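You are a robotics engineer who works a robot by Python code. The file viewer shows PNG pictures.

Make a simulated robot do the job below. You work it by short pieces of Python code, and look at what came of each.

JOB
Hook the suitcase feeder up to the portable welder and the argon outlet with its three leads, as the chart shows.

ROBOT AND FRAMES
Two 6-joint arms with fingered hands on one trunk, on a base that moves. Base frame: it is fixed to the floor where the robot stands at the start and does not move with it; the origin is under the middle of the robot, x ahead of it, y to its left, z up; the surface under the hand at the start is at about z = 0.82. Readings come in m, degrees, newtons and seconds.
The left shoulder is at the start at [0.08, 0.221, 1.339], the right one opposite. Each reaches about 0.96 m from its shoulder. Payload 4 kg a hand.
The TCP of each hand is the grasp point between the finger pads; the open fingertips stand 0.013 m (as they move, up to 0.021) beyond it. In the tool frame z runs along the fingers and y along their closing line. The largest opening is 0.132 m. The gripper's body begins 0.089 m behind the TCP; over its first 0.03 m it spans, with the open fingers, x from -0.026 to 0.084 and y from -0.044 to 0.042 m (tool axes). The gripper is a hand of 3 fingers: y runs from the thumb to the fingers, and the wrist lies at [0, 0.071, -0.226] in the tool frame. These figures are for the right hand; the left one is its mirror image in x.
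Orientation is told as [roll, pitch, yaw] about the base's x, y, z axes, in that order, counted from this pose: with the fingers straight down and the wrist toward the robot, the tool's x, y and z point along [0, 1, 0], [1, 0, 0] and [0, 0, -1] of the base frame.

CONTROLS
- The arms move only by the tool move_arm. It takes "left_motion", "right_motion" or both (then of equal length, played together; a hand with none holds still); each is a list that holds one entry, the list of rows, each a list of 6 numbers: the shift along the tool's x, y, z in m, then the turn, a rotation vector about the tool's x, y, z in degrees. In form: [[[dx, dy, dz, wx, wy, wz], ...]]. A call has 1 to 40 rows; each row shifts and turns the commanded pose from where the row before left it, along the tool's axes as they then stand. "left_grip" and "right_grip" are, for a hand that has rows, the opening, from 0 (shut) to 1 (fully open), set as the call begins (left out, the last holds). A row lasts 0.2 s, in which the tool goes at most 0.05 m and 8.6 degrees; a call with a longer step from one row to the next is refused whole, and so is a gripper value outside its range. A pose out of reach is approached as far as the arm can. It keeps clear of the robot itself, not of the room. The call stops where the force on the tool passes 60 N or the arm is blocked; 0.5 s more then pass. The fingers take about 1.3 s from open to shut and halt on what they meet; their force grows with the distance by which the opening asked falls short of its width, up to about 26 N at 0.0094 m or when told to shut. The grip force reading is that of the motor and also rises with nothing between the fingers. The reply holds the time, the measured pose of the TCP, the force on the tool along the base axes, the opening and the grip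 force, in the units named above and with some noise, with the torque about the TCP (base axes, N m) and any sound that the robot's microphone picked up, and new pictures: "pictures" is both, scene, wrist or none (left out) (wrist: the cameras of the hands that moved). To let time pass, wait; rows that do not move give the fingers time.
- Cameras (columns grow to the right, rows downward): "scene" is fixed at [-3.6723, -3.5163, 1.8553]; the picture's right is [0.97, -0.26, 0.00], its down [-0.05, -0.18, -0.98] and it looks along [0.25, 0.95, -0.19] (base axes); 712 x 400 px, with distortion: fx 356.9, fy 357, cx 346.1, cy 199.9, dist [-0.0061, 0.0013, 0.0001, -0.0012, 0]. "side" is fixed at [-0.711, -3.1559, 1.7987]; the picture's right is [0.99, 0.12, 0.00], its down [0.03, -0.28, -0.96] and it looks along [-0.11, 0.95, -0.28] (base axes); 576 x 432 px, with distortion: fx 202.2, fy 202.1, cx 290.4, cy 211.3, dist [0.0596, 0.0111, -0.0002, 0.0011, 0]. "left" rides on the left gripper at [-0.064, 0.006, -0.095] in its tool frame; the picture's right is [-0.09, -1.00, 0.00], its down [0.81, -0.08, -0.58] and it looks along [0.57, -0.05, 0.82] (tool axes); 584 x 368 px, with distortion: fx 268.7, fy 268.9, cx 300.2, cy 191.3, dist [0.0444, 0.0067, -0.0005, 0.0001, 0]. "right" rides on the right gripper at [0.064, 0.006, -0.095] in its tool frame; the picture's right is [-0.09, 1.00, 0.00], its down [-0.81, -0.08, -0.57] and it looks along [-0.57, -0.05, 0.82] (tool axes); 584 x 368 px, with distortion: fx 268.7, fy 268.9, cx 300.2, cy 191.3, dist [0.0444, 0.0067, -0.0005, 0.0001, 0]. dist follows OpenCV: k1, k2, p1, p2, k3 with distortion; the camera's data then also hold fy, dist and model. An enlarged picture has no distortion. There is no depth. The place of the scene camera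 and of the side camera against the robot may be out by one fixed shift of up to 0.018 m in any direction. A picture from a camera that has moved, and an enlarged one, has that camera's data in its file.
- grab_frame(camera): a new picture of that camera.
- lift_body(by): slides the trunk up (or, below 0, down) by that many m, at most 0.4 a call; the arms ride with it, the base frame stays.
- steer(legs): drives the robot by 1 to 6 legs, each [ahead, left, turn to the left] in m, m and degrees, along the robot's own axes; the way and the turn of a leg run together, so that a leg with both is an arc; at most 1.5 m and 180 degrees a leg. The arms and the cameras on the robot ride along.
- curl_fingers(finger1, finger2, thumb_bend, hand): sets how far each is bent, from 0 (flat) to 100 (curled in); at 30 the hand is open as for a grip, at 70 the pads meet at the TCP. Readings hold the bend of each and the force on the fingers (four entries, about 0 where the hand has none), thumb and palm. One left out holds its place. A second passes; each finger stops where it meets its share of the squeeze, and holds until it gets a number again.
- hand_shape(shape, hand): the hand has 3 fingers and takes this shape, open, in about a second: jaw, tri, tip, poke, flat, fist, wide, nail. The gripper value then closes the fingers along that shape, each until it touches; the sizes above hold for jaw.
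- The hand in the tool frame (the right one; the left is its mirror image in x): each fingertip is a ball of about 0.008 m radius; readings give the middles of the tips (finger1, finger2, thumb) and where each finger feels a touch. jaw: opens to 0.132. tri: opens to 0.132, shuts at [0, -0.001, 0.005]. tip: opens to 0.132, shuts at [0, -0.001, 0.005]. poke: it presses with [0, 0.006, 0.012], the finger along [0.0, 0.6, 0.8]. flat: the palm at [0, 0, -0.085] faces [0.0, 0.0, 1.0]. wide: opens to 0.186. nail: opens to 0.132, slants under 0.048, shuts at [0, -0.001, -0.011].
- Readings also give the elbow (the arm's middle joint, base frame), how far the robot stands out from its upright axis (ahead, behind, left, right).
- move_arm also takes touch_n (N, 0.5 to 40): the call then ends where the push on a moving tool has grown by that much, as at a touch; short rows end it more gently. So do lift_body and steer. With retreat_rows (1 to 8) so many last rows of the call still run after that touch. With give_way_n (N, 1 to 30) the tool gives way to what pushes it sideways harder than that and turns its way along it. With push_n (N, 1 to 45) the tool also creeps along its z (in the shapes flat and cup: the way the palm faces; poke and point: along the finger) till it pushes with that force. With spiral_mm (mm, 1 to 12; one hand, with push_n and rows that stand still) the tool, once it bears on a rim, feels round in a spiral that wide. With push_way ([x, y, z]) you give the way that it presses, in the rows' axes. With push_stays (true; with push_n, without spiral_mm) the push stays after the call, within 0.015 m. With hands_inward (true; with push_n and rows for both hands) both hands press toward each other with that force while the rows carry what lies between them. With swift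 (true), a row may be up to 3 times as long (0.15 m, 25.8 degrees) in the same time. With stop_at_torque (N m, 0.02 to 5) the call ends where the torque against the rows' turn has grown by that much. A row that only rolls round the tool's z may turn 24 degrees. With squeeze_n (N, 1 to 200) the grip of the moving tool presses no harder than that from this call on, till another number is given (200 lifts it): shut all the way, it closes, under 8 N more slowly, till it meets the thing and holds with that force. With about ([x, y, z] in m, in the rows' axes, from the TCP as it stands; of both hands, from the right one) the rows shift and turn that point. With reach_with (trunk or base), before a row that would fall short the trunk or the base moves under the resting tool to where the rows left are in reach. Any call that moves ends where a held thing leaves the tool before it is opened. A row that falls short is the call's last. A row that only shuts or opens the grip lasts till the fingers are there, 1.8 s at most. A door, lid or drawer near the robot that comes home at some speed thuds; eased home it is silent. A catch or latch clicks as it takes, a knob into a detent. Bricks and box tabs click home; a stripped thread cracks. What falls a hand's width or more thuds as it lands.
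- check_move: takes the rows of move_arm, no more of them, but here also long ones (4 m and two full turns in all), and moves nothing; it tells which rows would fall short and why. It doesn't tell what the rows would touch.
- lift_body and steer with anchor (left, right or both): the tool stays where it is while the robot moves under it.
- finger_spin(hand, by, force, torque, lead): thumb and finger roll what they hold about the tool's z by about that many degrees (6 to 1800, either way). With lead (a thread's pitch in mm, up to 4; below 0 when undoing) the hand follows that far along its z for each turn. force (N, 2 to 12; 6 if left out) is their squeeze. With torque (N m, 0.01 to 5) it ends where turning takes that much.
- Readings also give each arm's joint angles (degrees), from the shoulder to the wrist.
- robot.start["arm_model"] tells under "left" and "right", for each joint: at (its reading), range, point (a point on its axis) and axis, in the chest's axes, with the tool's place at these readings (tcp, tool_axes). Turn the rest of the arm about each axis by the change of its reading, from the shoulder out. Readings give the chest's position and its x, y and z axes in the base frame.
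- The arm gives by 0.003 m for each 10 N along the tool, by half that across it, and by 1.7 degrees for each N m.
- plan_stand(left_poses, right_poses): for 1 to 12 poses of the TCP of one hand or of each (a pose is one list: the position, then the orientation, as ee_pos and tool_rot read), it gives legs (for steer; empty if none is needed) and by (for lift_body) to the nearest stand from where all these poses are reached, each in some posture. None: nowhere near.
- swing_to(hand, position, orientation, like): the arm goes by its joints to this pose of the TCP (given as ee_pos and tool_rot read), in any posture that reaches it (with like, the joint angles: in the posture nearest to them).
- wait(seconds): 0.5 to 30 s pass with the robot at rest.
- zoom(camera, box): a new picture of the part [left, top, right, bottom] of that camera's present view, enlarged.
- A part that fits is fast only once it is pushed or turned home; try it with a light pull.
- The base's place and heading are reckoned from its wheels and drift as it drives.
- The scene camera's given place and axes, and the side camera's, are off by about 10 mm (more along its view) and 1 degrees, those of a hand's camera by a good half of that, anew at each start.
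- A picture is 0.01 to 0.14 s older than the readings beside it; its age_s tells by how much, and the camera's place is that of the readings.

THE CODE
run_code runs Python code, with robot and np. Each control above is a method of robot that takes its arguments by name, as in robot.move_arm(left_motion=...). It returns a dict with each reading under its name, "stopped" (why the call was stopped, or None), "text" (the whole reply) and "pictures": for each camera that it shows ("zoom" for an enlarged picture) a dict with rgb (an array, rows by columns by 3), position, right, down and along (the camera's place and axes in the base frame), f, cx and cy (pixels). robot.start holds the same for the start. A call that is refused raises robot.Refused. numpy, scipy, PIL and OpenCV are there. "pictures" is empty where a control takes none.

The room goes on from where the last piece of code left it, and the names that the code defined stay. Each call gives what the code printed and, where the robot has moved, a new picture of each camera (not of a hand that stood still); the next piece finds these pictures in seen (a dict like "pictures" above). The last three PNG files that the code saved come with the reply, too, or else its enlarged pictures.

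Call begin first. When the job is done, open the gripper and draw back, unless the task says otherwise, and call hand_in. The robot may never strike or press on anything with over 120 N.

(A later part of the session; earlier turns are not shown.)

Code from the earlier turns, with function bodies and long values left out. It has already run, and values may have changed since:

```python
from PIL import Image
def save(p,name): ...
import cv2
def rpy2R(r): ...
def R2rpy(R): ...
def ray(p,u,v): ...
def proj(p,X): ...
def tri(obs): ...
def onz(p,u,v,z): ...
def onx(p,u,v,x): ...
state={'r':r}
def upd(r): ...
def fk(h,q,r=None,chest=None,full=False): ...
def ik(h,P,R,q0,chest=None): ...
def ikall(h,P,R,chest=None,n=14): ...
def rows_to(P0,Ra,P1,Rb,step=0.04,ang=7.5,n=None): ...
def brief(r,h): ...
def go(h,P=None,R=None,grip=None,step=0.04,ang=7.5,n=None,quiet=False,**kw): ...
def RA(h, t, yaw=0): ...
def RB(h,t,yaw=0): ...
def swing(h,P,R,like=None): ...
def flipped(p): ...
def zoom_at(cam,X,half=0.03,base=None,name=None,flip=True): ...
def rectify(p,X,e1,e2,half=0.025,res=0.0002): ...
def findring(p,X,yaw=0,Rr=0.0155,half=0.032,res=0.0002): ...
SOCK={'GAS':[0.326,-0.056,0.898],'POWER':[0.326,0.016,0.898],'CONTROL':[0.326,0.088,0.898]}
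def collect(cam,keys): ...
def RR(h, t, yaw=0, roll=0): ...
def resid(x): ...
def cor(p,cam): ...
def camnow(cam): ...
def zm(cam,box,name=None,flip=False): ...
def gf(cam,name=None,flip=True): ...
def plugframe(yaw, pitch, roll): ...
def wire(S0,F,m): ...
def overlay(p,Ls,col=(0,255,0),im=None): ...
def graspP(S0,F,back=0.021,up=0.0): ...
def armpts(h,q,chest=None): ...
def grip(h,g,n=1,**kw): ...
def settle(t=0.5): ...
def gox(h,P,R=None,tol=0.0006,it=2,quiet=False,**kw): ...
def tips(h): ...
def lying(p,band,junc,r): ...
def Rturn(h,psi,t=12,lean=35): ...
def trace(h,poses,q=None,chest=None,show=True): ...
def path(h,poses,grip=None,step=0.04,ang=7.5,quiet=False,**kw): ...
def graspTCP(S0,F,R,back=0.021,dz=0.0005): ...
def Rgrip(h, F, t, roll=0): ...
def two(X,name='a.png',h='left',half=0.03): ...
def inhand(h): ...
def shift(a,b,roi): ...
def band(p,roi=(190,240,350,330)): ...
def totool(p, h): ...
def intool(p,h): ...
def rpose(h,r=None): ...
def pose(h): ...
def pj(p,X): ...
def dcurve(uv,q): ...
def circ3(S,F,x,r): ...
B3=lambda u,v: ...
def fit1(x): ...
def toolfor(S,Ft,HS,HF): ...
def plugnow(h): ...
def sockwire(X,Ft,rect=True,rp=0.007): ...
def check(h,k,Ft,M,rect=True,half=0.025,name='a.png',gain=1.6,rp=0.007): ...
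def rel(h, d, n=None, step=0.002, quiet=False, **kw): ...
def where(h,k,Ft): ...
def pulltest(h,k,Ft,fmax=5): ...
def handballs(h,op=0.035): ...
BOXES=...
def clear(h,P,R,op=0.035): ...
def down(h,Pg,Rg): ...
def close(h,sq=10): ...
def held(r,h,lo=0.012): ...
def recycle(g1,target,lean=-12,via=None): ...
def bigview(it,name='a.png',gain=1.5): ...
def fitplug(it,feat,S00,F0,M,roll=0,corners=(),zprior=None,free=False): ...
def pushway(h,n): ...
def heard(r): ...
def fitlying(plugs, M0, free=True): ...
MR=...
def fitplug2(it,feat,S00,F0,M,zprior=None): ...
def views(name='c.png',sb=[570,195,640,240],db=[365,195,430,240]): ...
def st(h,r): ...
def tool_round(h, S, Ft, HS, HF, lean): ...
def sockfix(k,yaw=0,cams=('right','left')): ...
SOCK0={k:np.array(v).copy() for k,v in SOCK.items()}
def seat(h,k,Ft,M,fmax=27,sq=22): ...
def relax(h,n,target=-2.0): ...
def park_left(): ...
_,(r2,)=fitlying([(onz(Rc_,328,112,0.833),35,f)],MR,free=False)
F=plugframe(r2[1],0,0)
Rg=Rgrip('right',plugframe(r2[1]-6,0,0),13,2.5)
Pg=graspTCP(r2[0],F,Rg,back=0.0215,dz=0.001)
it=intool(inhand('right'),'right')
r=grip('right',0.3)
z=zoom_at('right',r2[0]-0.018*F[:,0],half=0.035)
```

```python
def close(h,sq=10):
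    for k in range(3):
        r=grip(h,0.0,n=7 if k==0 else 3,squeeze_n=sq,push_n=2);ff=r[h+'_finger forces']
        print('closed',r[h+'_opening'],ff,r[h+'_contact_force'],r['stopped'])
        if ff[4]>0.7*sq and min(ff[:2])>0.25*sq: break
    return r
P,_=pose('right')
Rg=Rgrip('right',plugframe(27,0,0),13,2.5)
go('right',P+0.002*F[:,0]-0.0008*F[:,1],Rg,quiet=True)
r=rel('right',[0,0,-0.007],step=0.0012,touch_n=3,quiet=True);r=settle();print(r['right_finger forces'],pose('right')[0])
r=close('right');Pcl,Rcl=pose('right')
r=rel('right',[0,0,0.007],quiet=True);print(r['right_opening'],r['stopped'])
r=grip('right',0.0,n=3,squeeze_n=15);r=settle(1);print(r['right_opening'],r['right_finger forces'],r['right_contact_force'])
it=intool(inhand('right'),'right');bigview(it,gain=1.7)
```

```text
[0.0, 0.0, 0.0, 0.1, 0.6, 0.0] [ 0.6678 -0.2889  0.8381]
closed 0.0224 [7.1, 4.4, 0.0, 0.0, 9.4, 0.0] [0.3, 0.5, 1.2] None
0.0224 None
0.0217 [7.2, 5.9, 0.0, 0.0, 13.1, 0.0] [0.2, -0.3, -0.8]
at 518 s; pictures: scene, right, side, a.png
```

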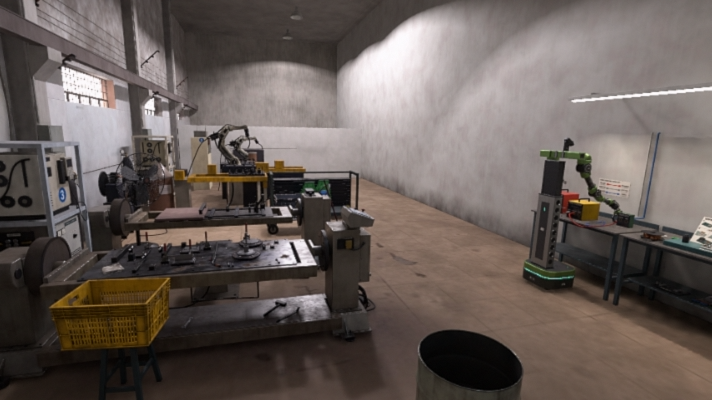

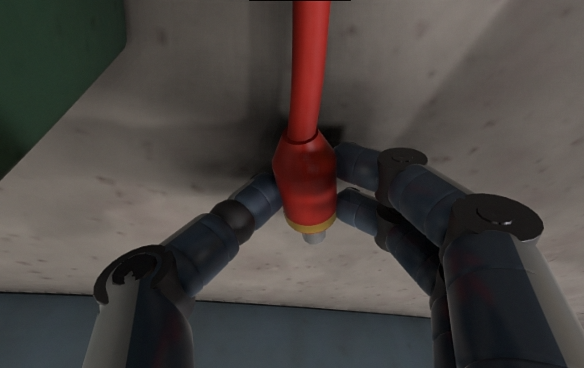

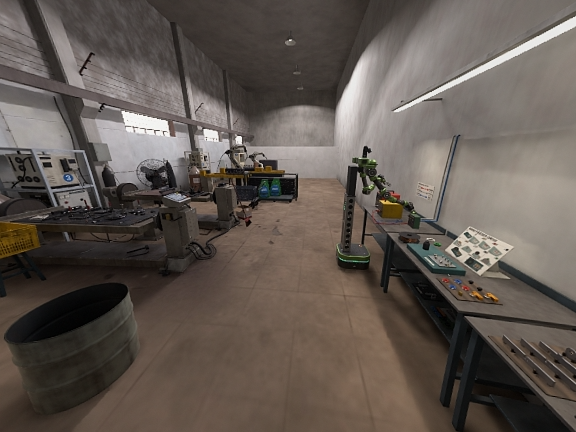

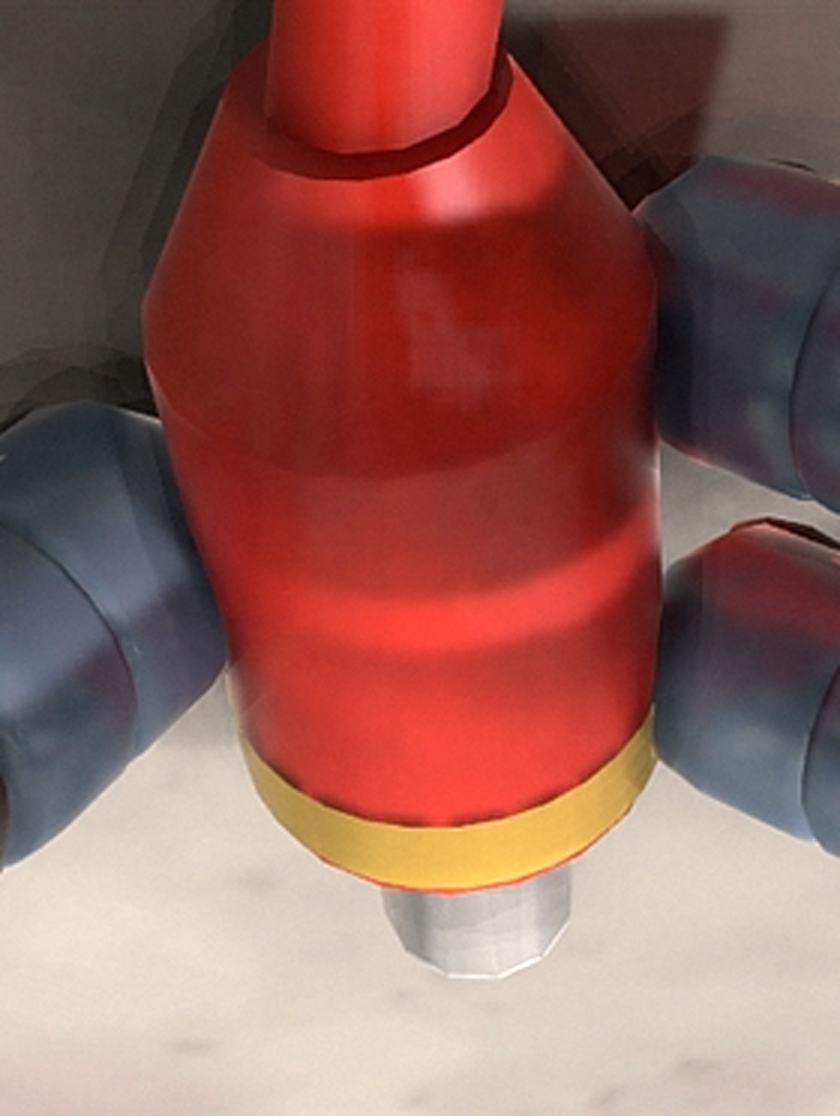

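```python
feat={'cone':[B3(227,100),B3(262,158),B3(350,181),B3(455,158),B3(512,80)],
      'rear':[B3(142,325),B3(185,420),B3(330,477),B3(480,462),B3(605,390),B3(656,295)],
      'sh':[B3(320,858),B3(380,884),B3(450,893),B3(530,879),B3(605,833)],
      'tip':[B3(386,925),B3(415,962),B3(475,980),B3(538,961),B3(571,915)]}
HS,HF=fitplug2(it,feat,Rcl.T@(r2[0]-Pcl),Rcl.T@plugframe(27,0,0),MR)
print('front ball behind shoulder',(HS-np.array([-0.012,0.017,0.0045]))@HF[:,0])
def red(p):
    hsv=cv2.cvtColor(p['rgb'][150:330,170:400],cv2.COLOR_RGB2HSV)
    m=((hsv[...,0]<8)|(hsv[...,0]>170))&(hsv[...,1]>140)&(hsv[...,2]>30);ys,xs=np.nonzero(m);return (round(float(xs.mean())+170,1),round(float(ys.mean())+150,1),len(xs))
def st(h,r,f=None):
    b=(f or red)(inhand(h));print(r[h+'_ee_pos'],r[h+'_opening'],r[h+'_contact_force'],r[h+'_ft_torque'],b,r['stopped'],heard(r));return b
st('right',state['r'])
ps=[([0.66,-0.275,0.88],Rgrip('right',plugframe(25,0,0),13,2)),([0.62,-0.265,0.95],Rgrip('right',plugframe(22,-10,0),13,0)),([0.55,-0.27,1.04],Rgrip('right',plugframe(15,-25,0),13,0))]
print(trace('right',ps),[clear('right',*p,0.02)[0] for p in ps])
for p in ps:
    r=go('right',*p,step=0.012,ang=4,quiet=True);b=st('right',r)
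    if not held(r,'right'): break
if held(r,'right'):
    r=upd(robot.steer(legs=[[-0.18,0.0,0]]));st('right',r)
views()
```

```text
[-0.0176  0.      0.0075] [ 0.7323 -0.4623] 0.01254349610246369 axis [-0.9753  0.0128  0.2204] res 0.8
front ball behind shoulder 0.0059112259970110345
[0.6676, -0.2893, 0.8437] 0.0217 [0.2, -0.3, -0.8] [-0.01, 0.02, 0.03] (295.2, 205.5, 16814) None []
[ 0.66  -0.275  0.88 ] [ -2.  27.  54. -36. -59. -95.] 0.0 el [ 0.26 -0.25  1.19] wr [ 0.587 -0.239  1.102]
[ 0.62  -0.265  0.95 ] [ -3.  13.  85. -34. -67. -95.] 0.0 el [ 0.17 -0.25  1.15] wr [ 0.512 -0.232  1.158]
[ 0.55 -0.27  1.04] [ -4.  -3. 114. -35. -71. -87.] 0.0 el [ 0.07 -0.26  1.13] wr [ 0.398 -0.238  1.218]
1.9344211987192634e-09 [(0.0269, 11, 'outlets'), (0.0286, 10, 'outlets'), (0.0737, 9, 'outlets')]
[0.6585, -0.2735, 0.8799] 0.0217 [-1.0, 0.3, 0.3] [0.0, -0.01, 0.02] (293.6, 205.7, 16626) None []
[0.6205, -0.2667, 0.9509] 0.0217 [0.5, -0.8, -0.8] [0.01, -0.03, -0.01] (294.1, 205.4, 16714) None []
[0.5464, -0.2672, 1.0405] 0.0218 [-0.8, -0.1, -0.6] [0.01, -0.02, -0.02] (292.8, 205.5, 16687) None []
[0.3703, -0.2658, 1.0408] 0.0218 [0.2, 0.0, 0.1] [0.02, -0.03, 0.02] (293.0, 206.5, 16193) None []
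at 526 s; pictures: scene, right, left, side, c.png
```

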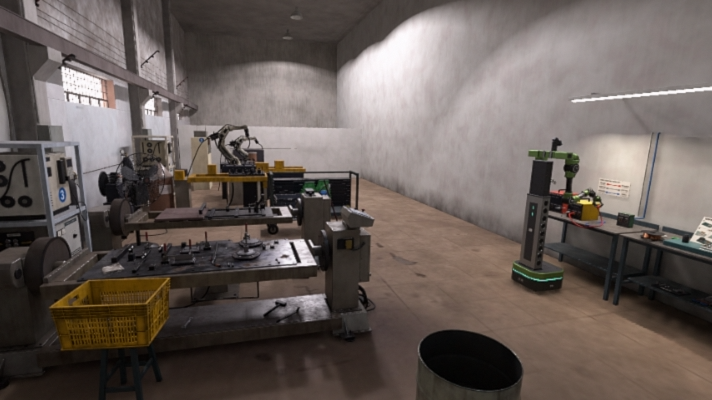

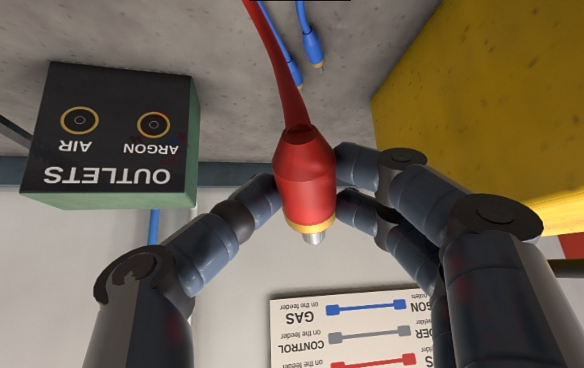

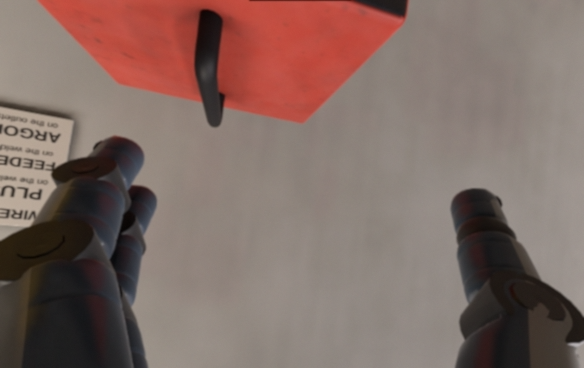

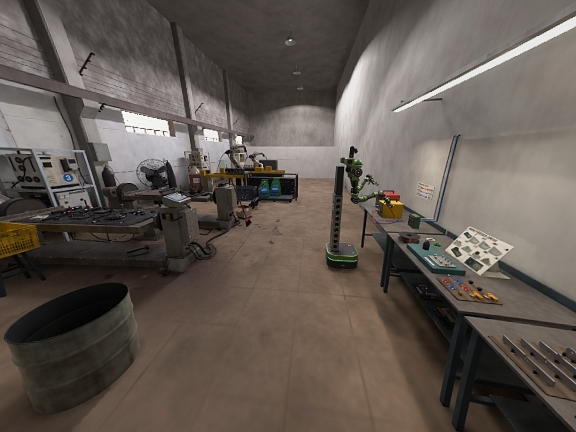

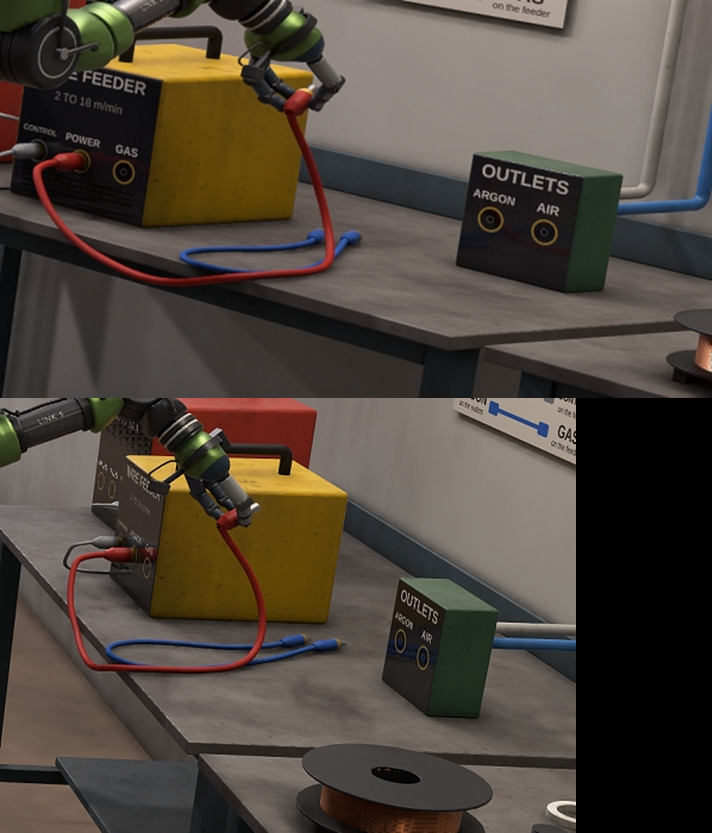

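```python
r=upd(robot.steer(legs=[[-0.13,-0.06,0]]));st('right',r)
if held(r,'right'):
    r=upd(robot.steer(legs=[[-0.14,0.0,0]]));st('right',r)
print(r['robot x, y, heading'])
views(sb=[550,190,640,255],db=[345,190,430,255])
```

```text
[0.2479, -0.3259, 1.0395] 0.0209 [0.3, -0.2, 0.4] [0.02, 0.0, -0.01] (287.3, 207.7, 14325) None []
[0.1053, -0.3254, 1.0387] 0.0205 [0.3, -0.1, -1.7] [0.0, -0.03, 0.02] (287.6, 205.2, 12315) None []
[-0.4779, -0.1051, 0.5]
at 530 s; pictures: scene, right, left, side, c.png
```

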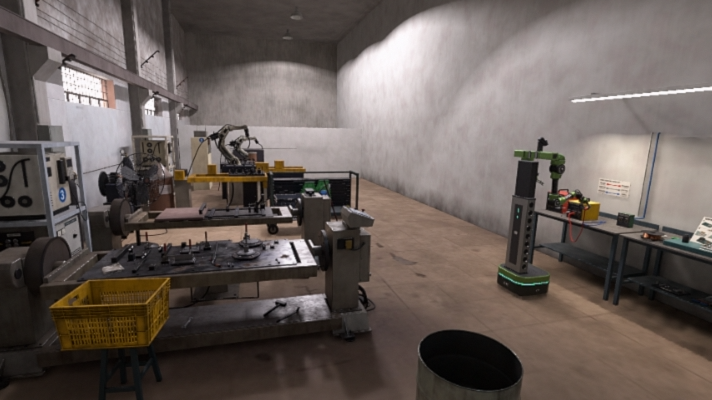

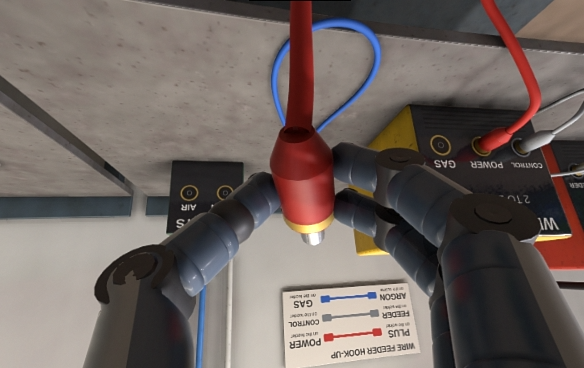

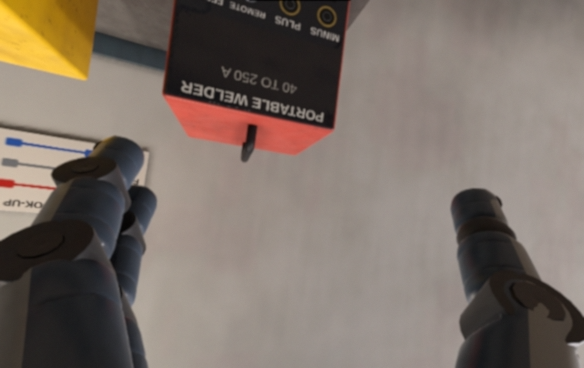

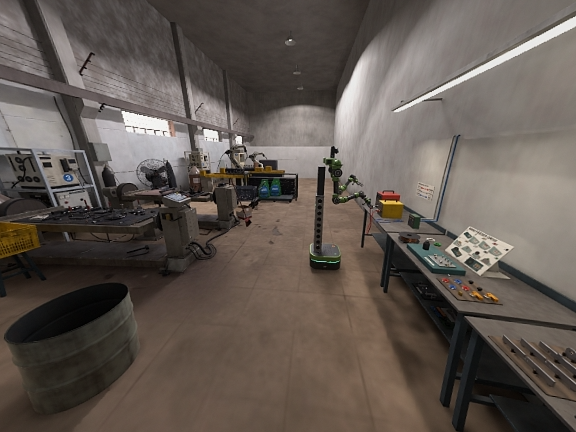

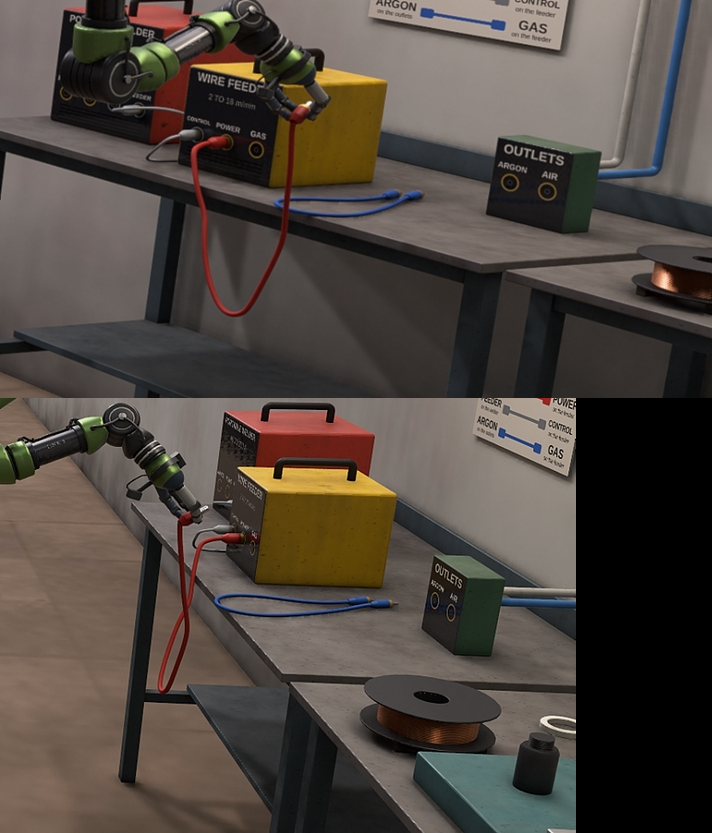

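```python
it=intool(inhand('right'),'right');ia=overlay(it,wire(HS,HF,MR));print(state['r']['right_finger forces'])
r=upd(robot.steer(legs=[[-0.06,0.2,0]]));st('right',r)
if held(r,'right'):
    r=upd(robot.steer(legs=[[0,0.25,0]]));st('right',r)
if held(r,'right'):
    r=upd(robot.steer(legs=[[0.04,0.22,0]]));st('right',r)
print(r['robot x, y, heading'])
it=intool(inhand('right'),'right');Image.fromarray(np.vstack([ia,overlay(it,wire(HS,HF,MR))])).save('a.png')
views(sb=[535,185,625,250],db=[340,190,420,250])
```

```text
[7.4, 6.3, 0.0, 0.0, 13.5, 0.0]
[0.0421, -0.1224, 1.0404] 0.0208 [-0.3, 1.2, -1.7] [0.0, -0.01, -0.03] (290.5, 204.6, 12270) None []
[0.0388, 0.132, 1.0396] 0.0208 [-0.2, -0.2, -1.1] [-0.02, 0.0, 0.01] (303.1, 221.7, 15231) None []
[0.0784, 0.3474, 1.0389] 0.0208 [-0.3, 0.0, -0.8] [0.01, -0.05, 0.0] (292.4, 206.1, 12890) None []
[-0.5028, 0.5758, 0.6]
at 541 s; pictures: scene, right, left, side, a.png, c.png
```

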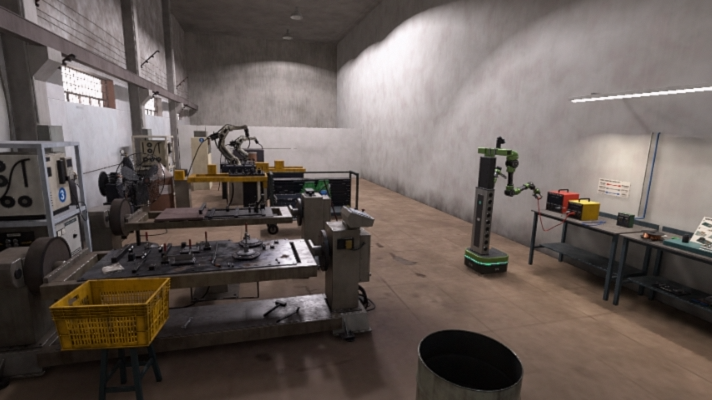

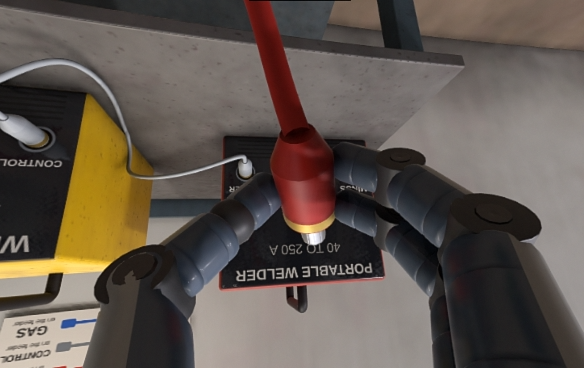

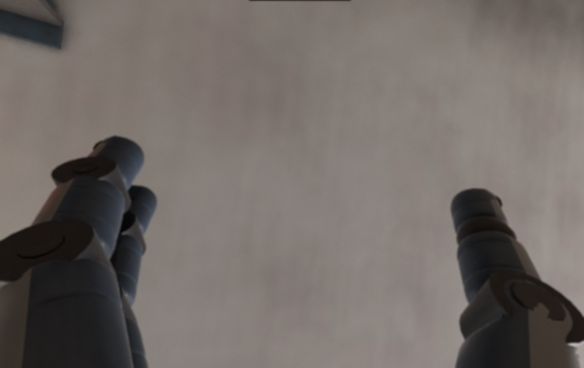

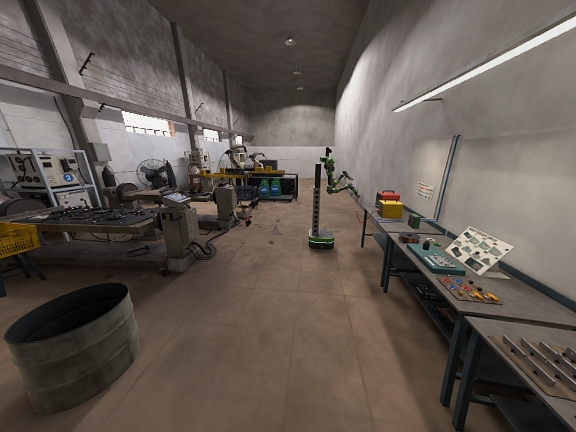

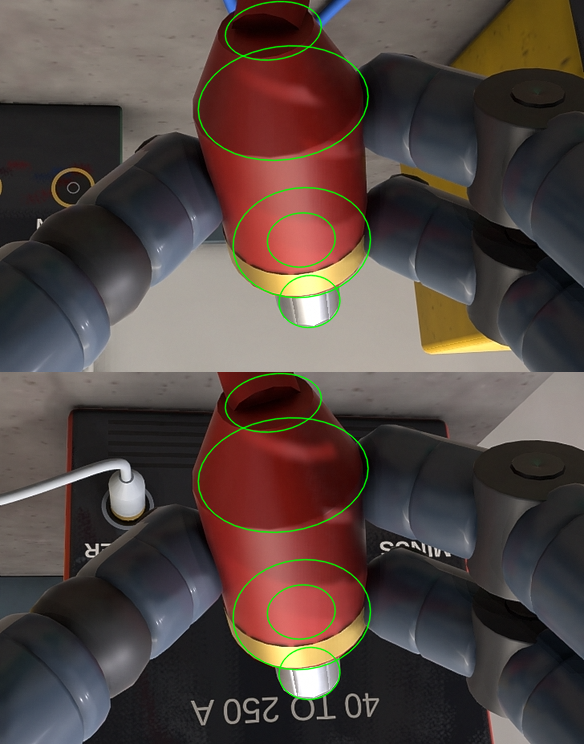

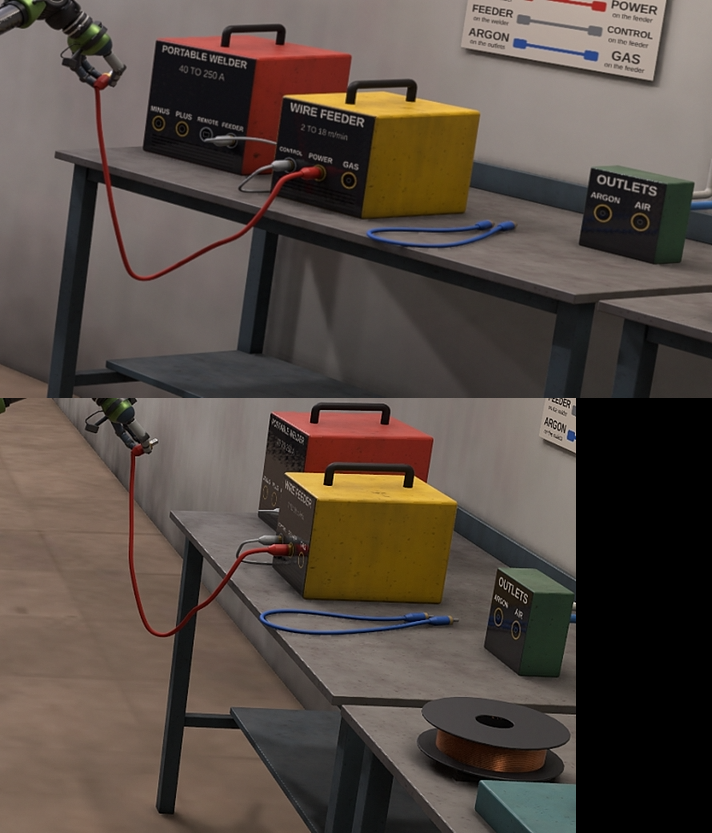

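```python
r=upd(robot.steer(legs=[[0.13,-0.03,0]]));st('right',r)
Ft=plugframe(1.2,0,0);n_=Ft[:,0]
P1,R1_=tool_round('right',SOCK0['PLUS']-0.22*n_+[0,0,0.02],Ft,HS,HF,15)
print(trace('right',[(P1,R1_)]))
r=go('right',P1,R1_,step=0.015,ang=4,quiet=True);st('right',r)
r=upd(robot.steer(legs=[[0.13,0,0]]));st('right',r);print(r['robot x, y, heading'])
settle()
for k in ('PLUS','MINUS','REMOTE'): sockfix(k,1.2,cams=('right',))
gf('right','a.png');views(sb=[535,185,625,250],db=[340,190,420,250])
```

```text
[0.2088, 0.3179, 1.0389] 0.0208 [-0.7, -1.5, -1.0] [0.03, -0.02, 0.03] (291.5, 207.8, 13959) None []
[0.179 0.452 0.918] [-18.  10.  87. -27. -95. -69.] 0.0 el [-0.2   0.35  1.15] wr [0.13  0.463 1.149]
9.264785310448772e-15
[0.1793, 0.4526, 0.9187] 0.0208 [0.3, 0.2, -1.9] [0.0, -0.01, -0.05] (289.6, 205.3, 16528) None []
[0.3089, 0.4534, 0.9174] 0.0208 [0.4, -0.3, -1.6] [0.03, -0.02, 0.03] (289.6, 205.9, 16659) None []
[-0.2441, 0.5433, 0.4]
right PLUS on plane [ 0.1 -6.4  4.5] dia [0.0301 0.0303] n 72 0.73 by size [ 6.4 -5.9  1.5]
right REMOTE on plane [ 0.1 -4.4  3.7] dia [0.0305 0.0306] n 72 0.73 by size [ 4.  -5.4  1.8]
at 550 s; pictures: scene, right, left, side, a.png, c.png
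```

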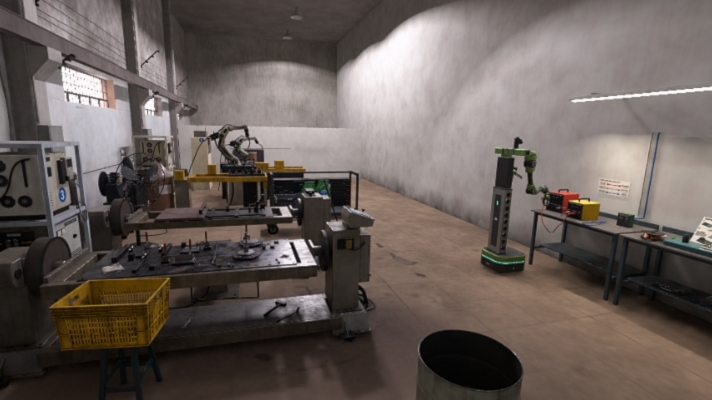

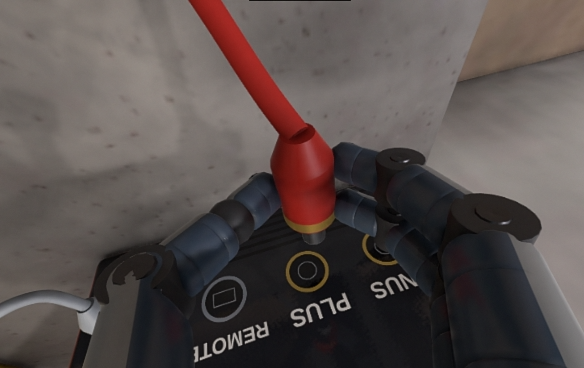

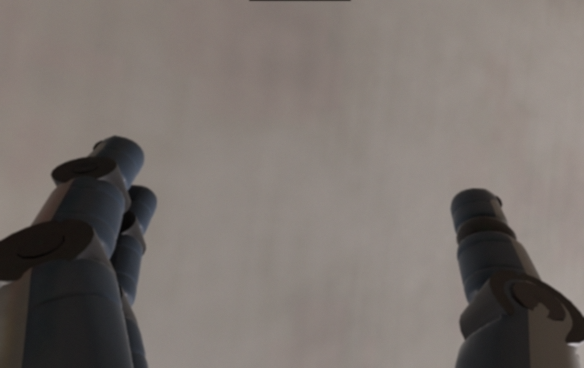

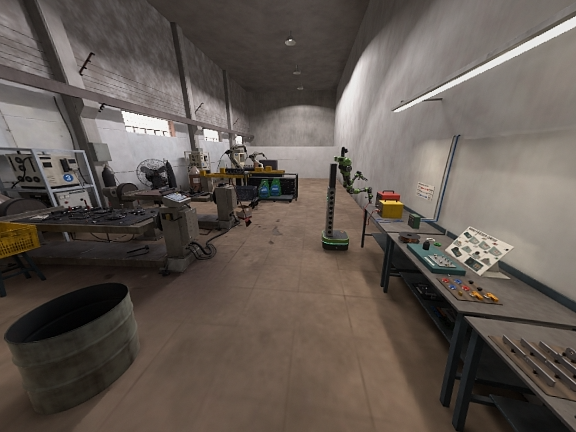

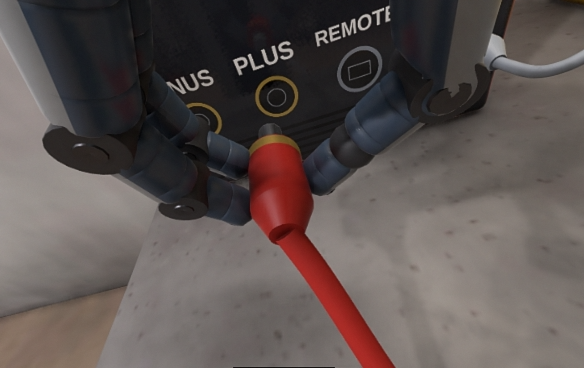

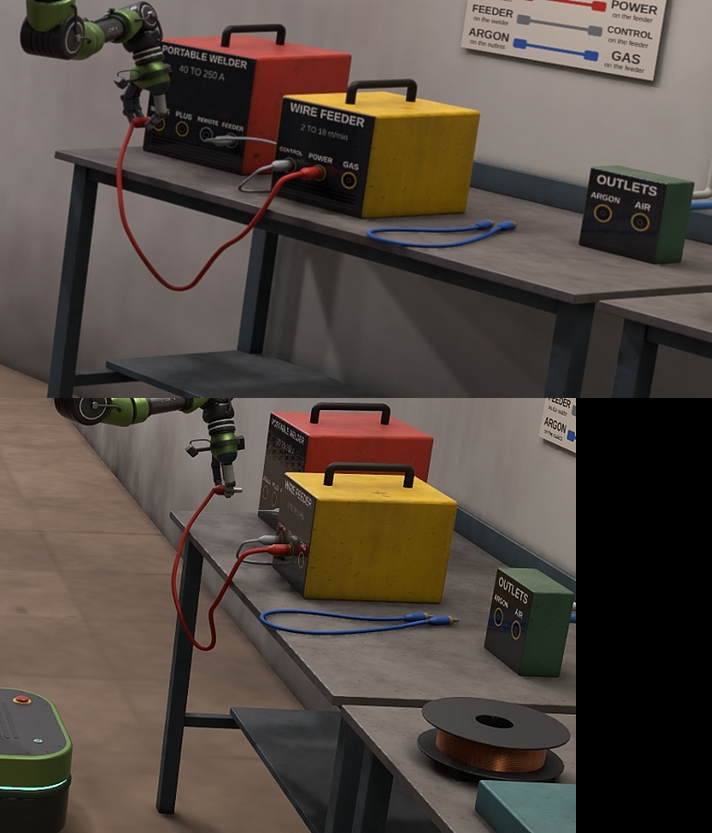

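```python
SOCK['PLUS']=SOCK0['PLUS']+[0.0055,-0.0059,0.0015]
ps=[([0.27,0.87,1.08],RR('left',40,-20)),([0.29,0.68,0.96],RR('left',35,-62))]
w=trace('left',ps)
if w<0.01: path('left',ps,quiet=True)
Ft=plugframe(0.8,0,0);n_=Ft[:,0]
P1,R1_=tool_round('right',SOCK['PLUS']-0.06*n_,Ft,HS,HF,15)
r=go('right',P1,R1_,step=0.012,quiet=True);st('right',r);settle()
X=sockfix('PLUS',0.8)
it=intool(inhand('right'),'right');bigview(it,gain=1.7)
```

```text
[0.27 0.87 1.08] [  17.  -11.  127.  -14.  -64. -113.] 0.0 el [-0.2   0.76  1.13] wr [0.109 0.853 1.253]
[0.29 0.68 0.96] [  -1.   -7.  106.    6.  -48. -140.] 0.0 el [-0.18  0.77  1.13] wr [0.167 0.761 1.145]
[0.3456, 0.4499, 0.8997] 0.0208 [-0.6, 0.1, -1.1] [-0.01, -0.01, 0.02] (289.6, 205.9, 16618) None []
right PLUS on plane [ 0.  -0.1 -1.7] dia [0.0314 0.0315] n 72 0.74 by size [-1.4 -0.2 -1.1]
left PLUS on plane [ 0.  -0.5 -0.9] dia [0.0312 0.0316] n 72 0.75 by size [-1.1  1.3 -0.3]
tri [0.4231 0.4514 0.8954] [-0.4 -0.1 -1.1] [0.0004, 0.0004]
at 556 s; pictures: scene, right, left, side, a.png
```

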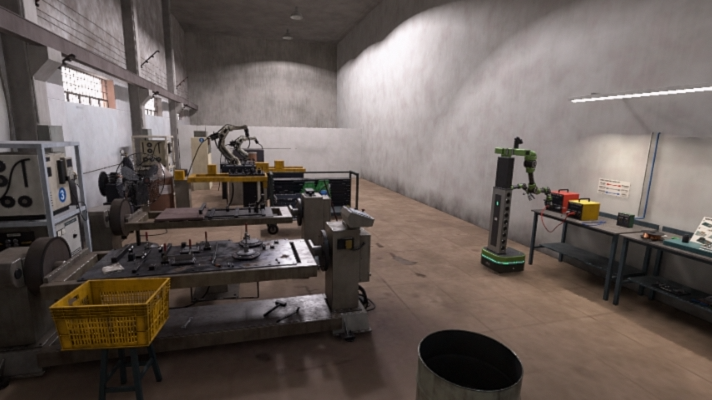

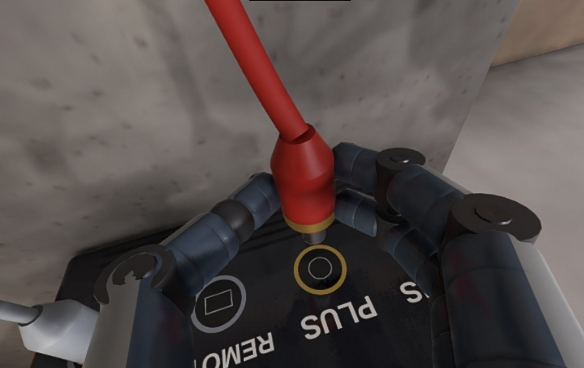

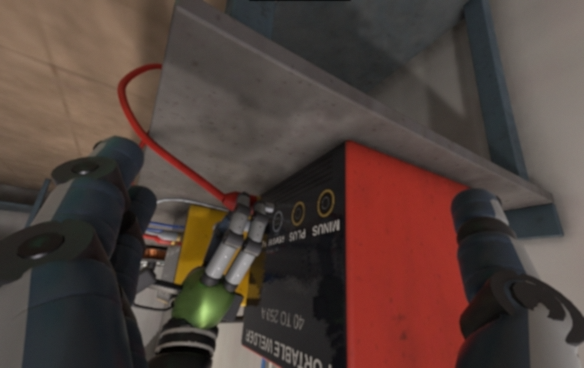

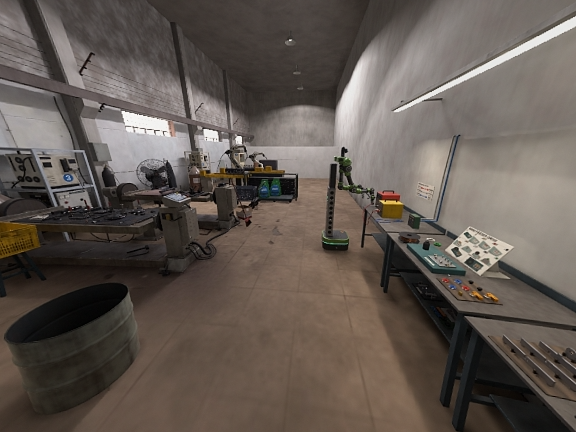

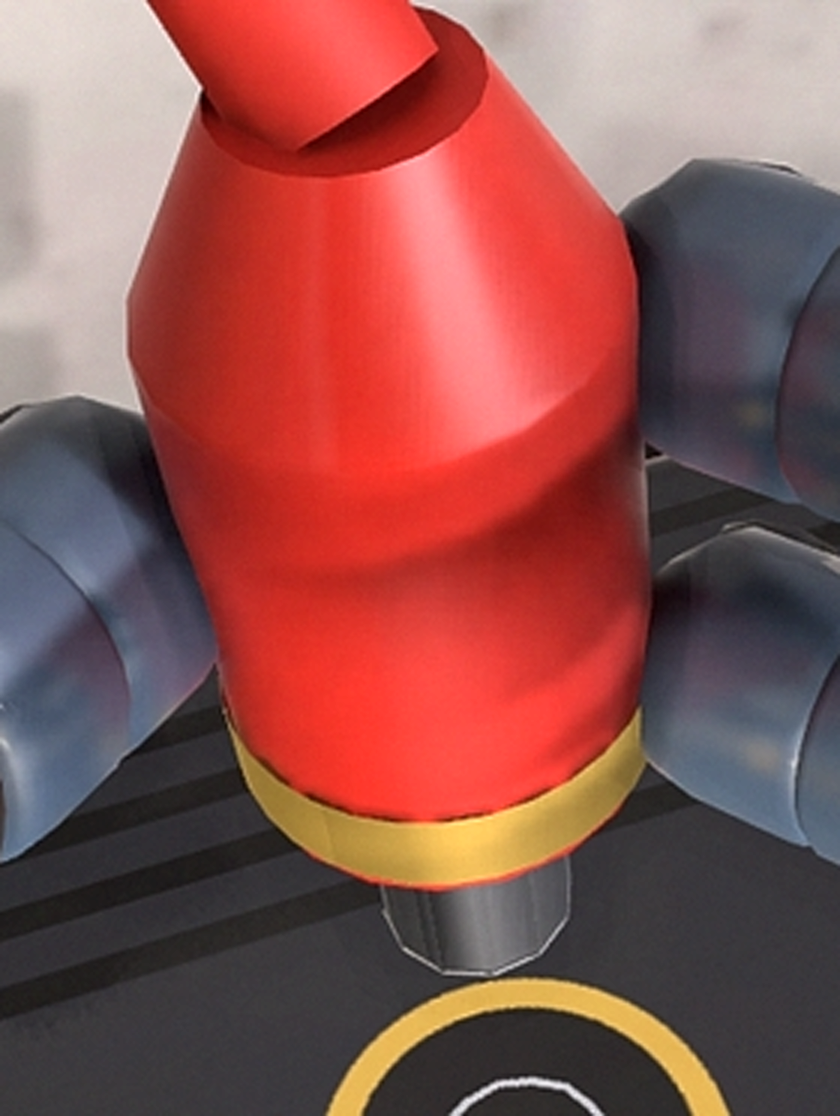

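```python
feat={'cone':[B3(202,105),B3(240,158),B3(335,179),B3(430,150),B3(489,70)],
      'rear':[B3(127,325),B3(170,415),B3(330,476),B3(470,450),B3(590,378),B3(638,290)],
      'sh':[B3(310,857),B3(370,883),B3(440,892),B3(520,877),B3(595,832)],
      'tip':[B3(384,920),B3(410,955),B3(472,975),B3(538,956),B3(571,910)]}
HS,HF=fitplug2(it,feat,HS,HF,MR)
SOCK['PLUS']=np.array([0.4226,0.4514,0.8952])
P1,R1_=tool_round('right',SOCK['PLUS']-0.027*n_,Ft,HS,HF,15)
gox('right',P1,R1_,step=0.008)
zs=check('right','PLUS',Ft,MR,rect=False,rp=0.00725,gain=1.3)
```

```text
[-0.0174 -0.0003  0.0075] [ 0.8592 -0.1773] 0.01254349613685305 axis [-0.9756  0.0279  0.2179] res 1.2
right t 559.6 pos [0.3745, 0.4523, 0.8984] rot [-12.5, -15.5, 89.4] F [-0.6, 0.9, -1.1] T [0.01, 0.0, 0.01] open 0.0208 gf 14.5 q [-15.5, 20.2, 0.0, 69.9, -26.7, -87.6, -67.1] stopped None
  >> right joints allow a turn about the tool's z of: [250.0, -90.0]
  >> stops so far: 1
plug [0.3946 0.4531 0.8952] offset in socket frame [-0.0074  0.0022  0.0001]
at 560 s; pictures: scene, right, side, a.png
```

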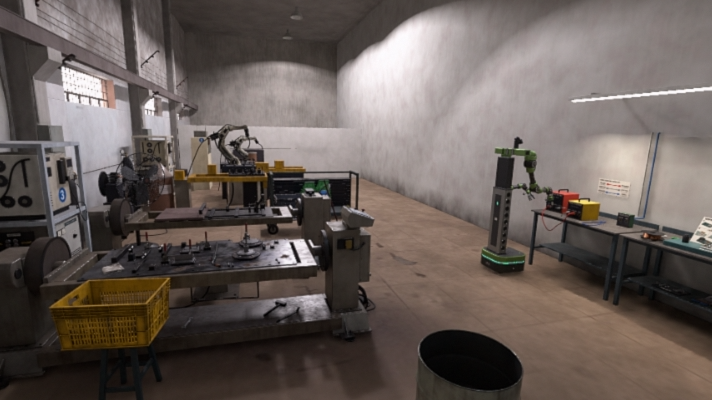

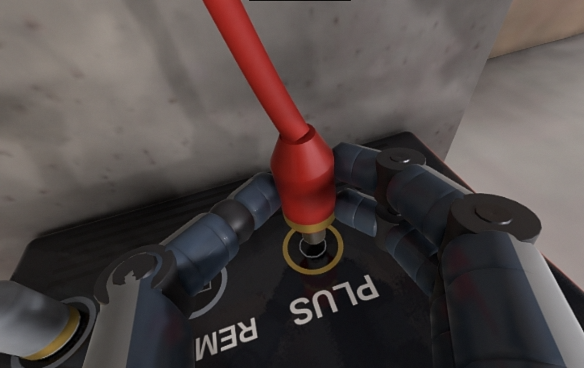

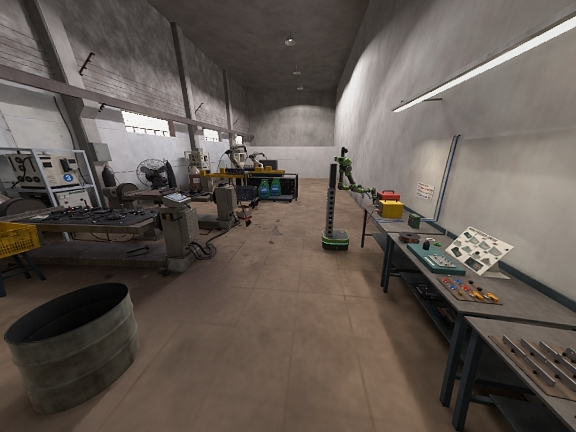

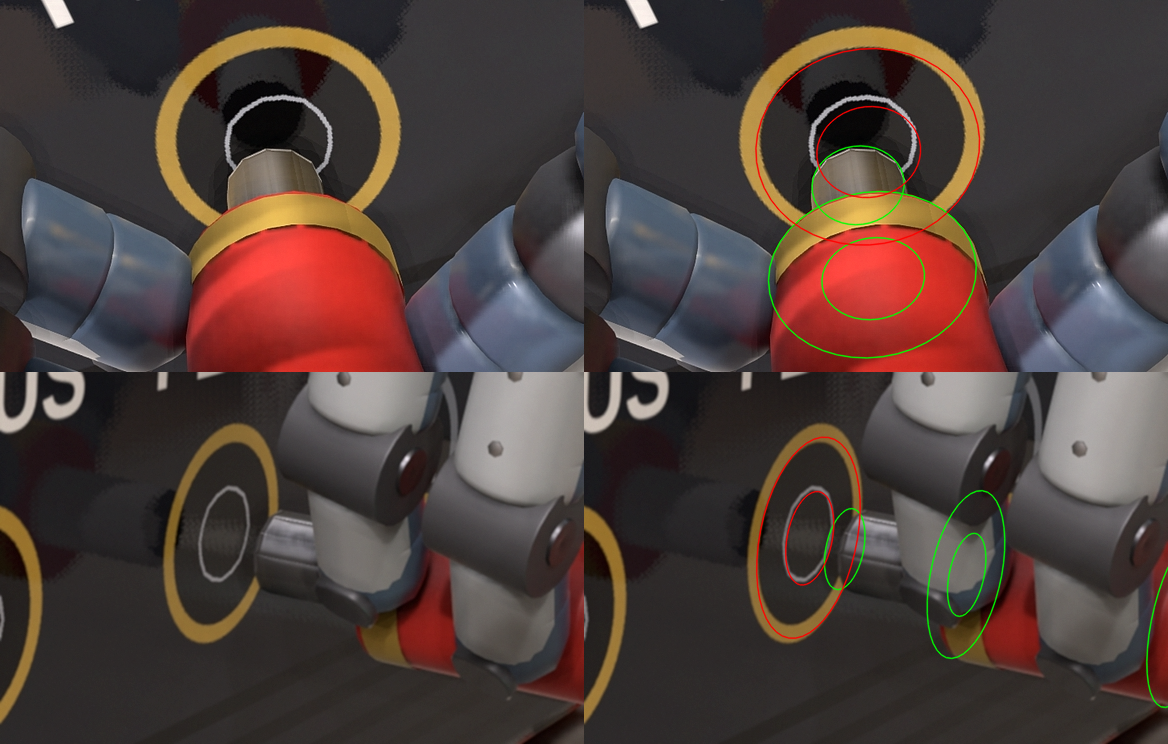

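```python
SOCK['PLUS']=SOCK['PLUS']+[0.002,0.0007,0.0007]
rel('right',[0,-0.0014,0.0007],quiet=True);where('right','PLUS',Ft)
r=rel('right',0.018*n_,step=0.0015,touch_n=6);r=settle();brief(r,'right');where('right','PLUS',Ft);print(r['right_finger forces'])
zs=check('right','PLUS',Ft,MR,rect=False,rp=0.00725,gain=1.3)
```

```text
shoulder offset mm [-30.3  -0.8   0. ]
right t 562.9 pos [0.391, 0.4504, 0.8998] rot [-12.4, -15.5, 89.5] F [-3.0, 0.6, -1.3] T [0.0, 0.01, -0.01] open 0.0208 gf 14.8 q [-14.8, 23.0, 0.0, 65.9, -26.7, -86.3, -67.3] stopped None
  >> right joints allow a turn about the tool's z of: [250.0, -90.0]
  >> stops so far: 1
right t 563.4 pos [0.3911, 0.4503, 0.8998] rot [-12.4, -15.5, 89.5] F [-4.2, -0.1, -1.4] T [-0.01, 0.0, 0.01] open 0.0208 gf 15.4 q [-14.7, 23.0, 0.0, 65.8, -26.7, -86.2, -67.3] stopped None
  >> stops so far: 1
shoulder offset mm [-13.8  -2.   -0.4]
[8.0, 5.6, 0.0, 0.0, 13.9, 0.0]
plug [0.4108 0.45   0.8955] offset in socket frame [ 0.0068 -0.0018 -0.0003]
at 563 s; pictures: scene, right, side, a.png
```

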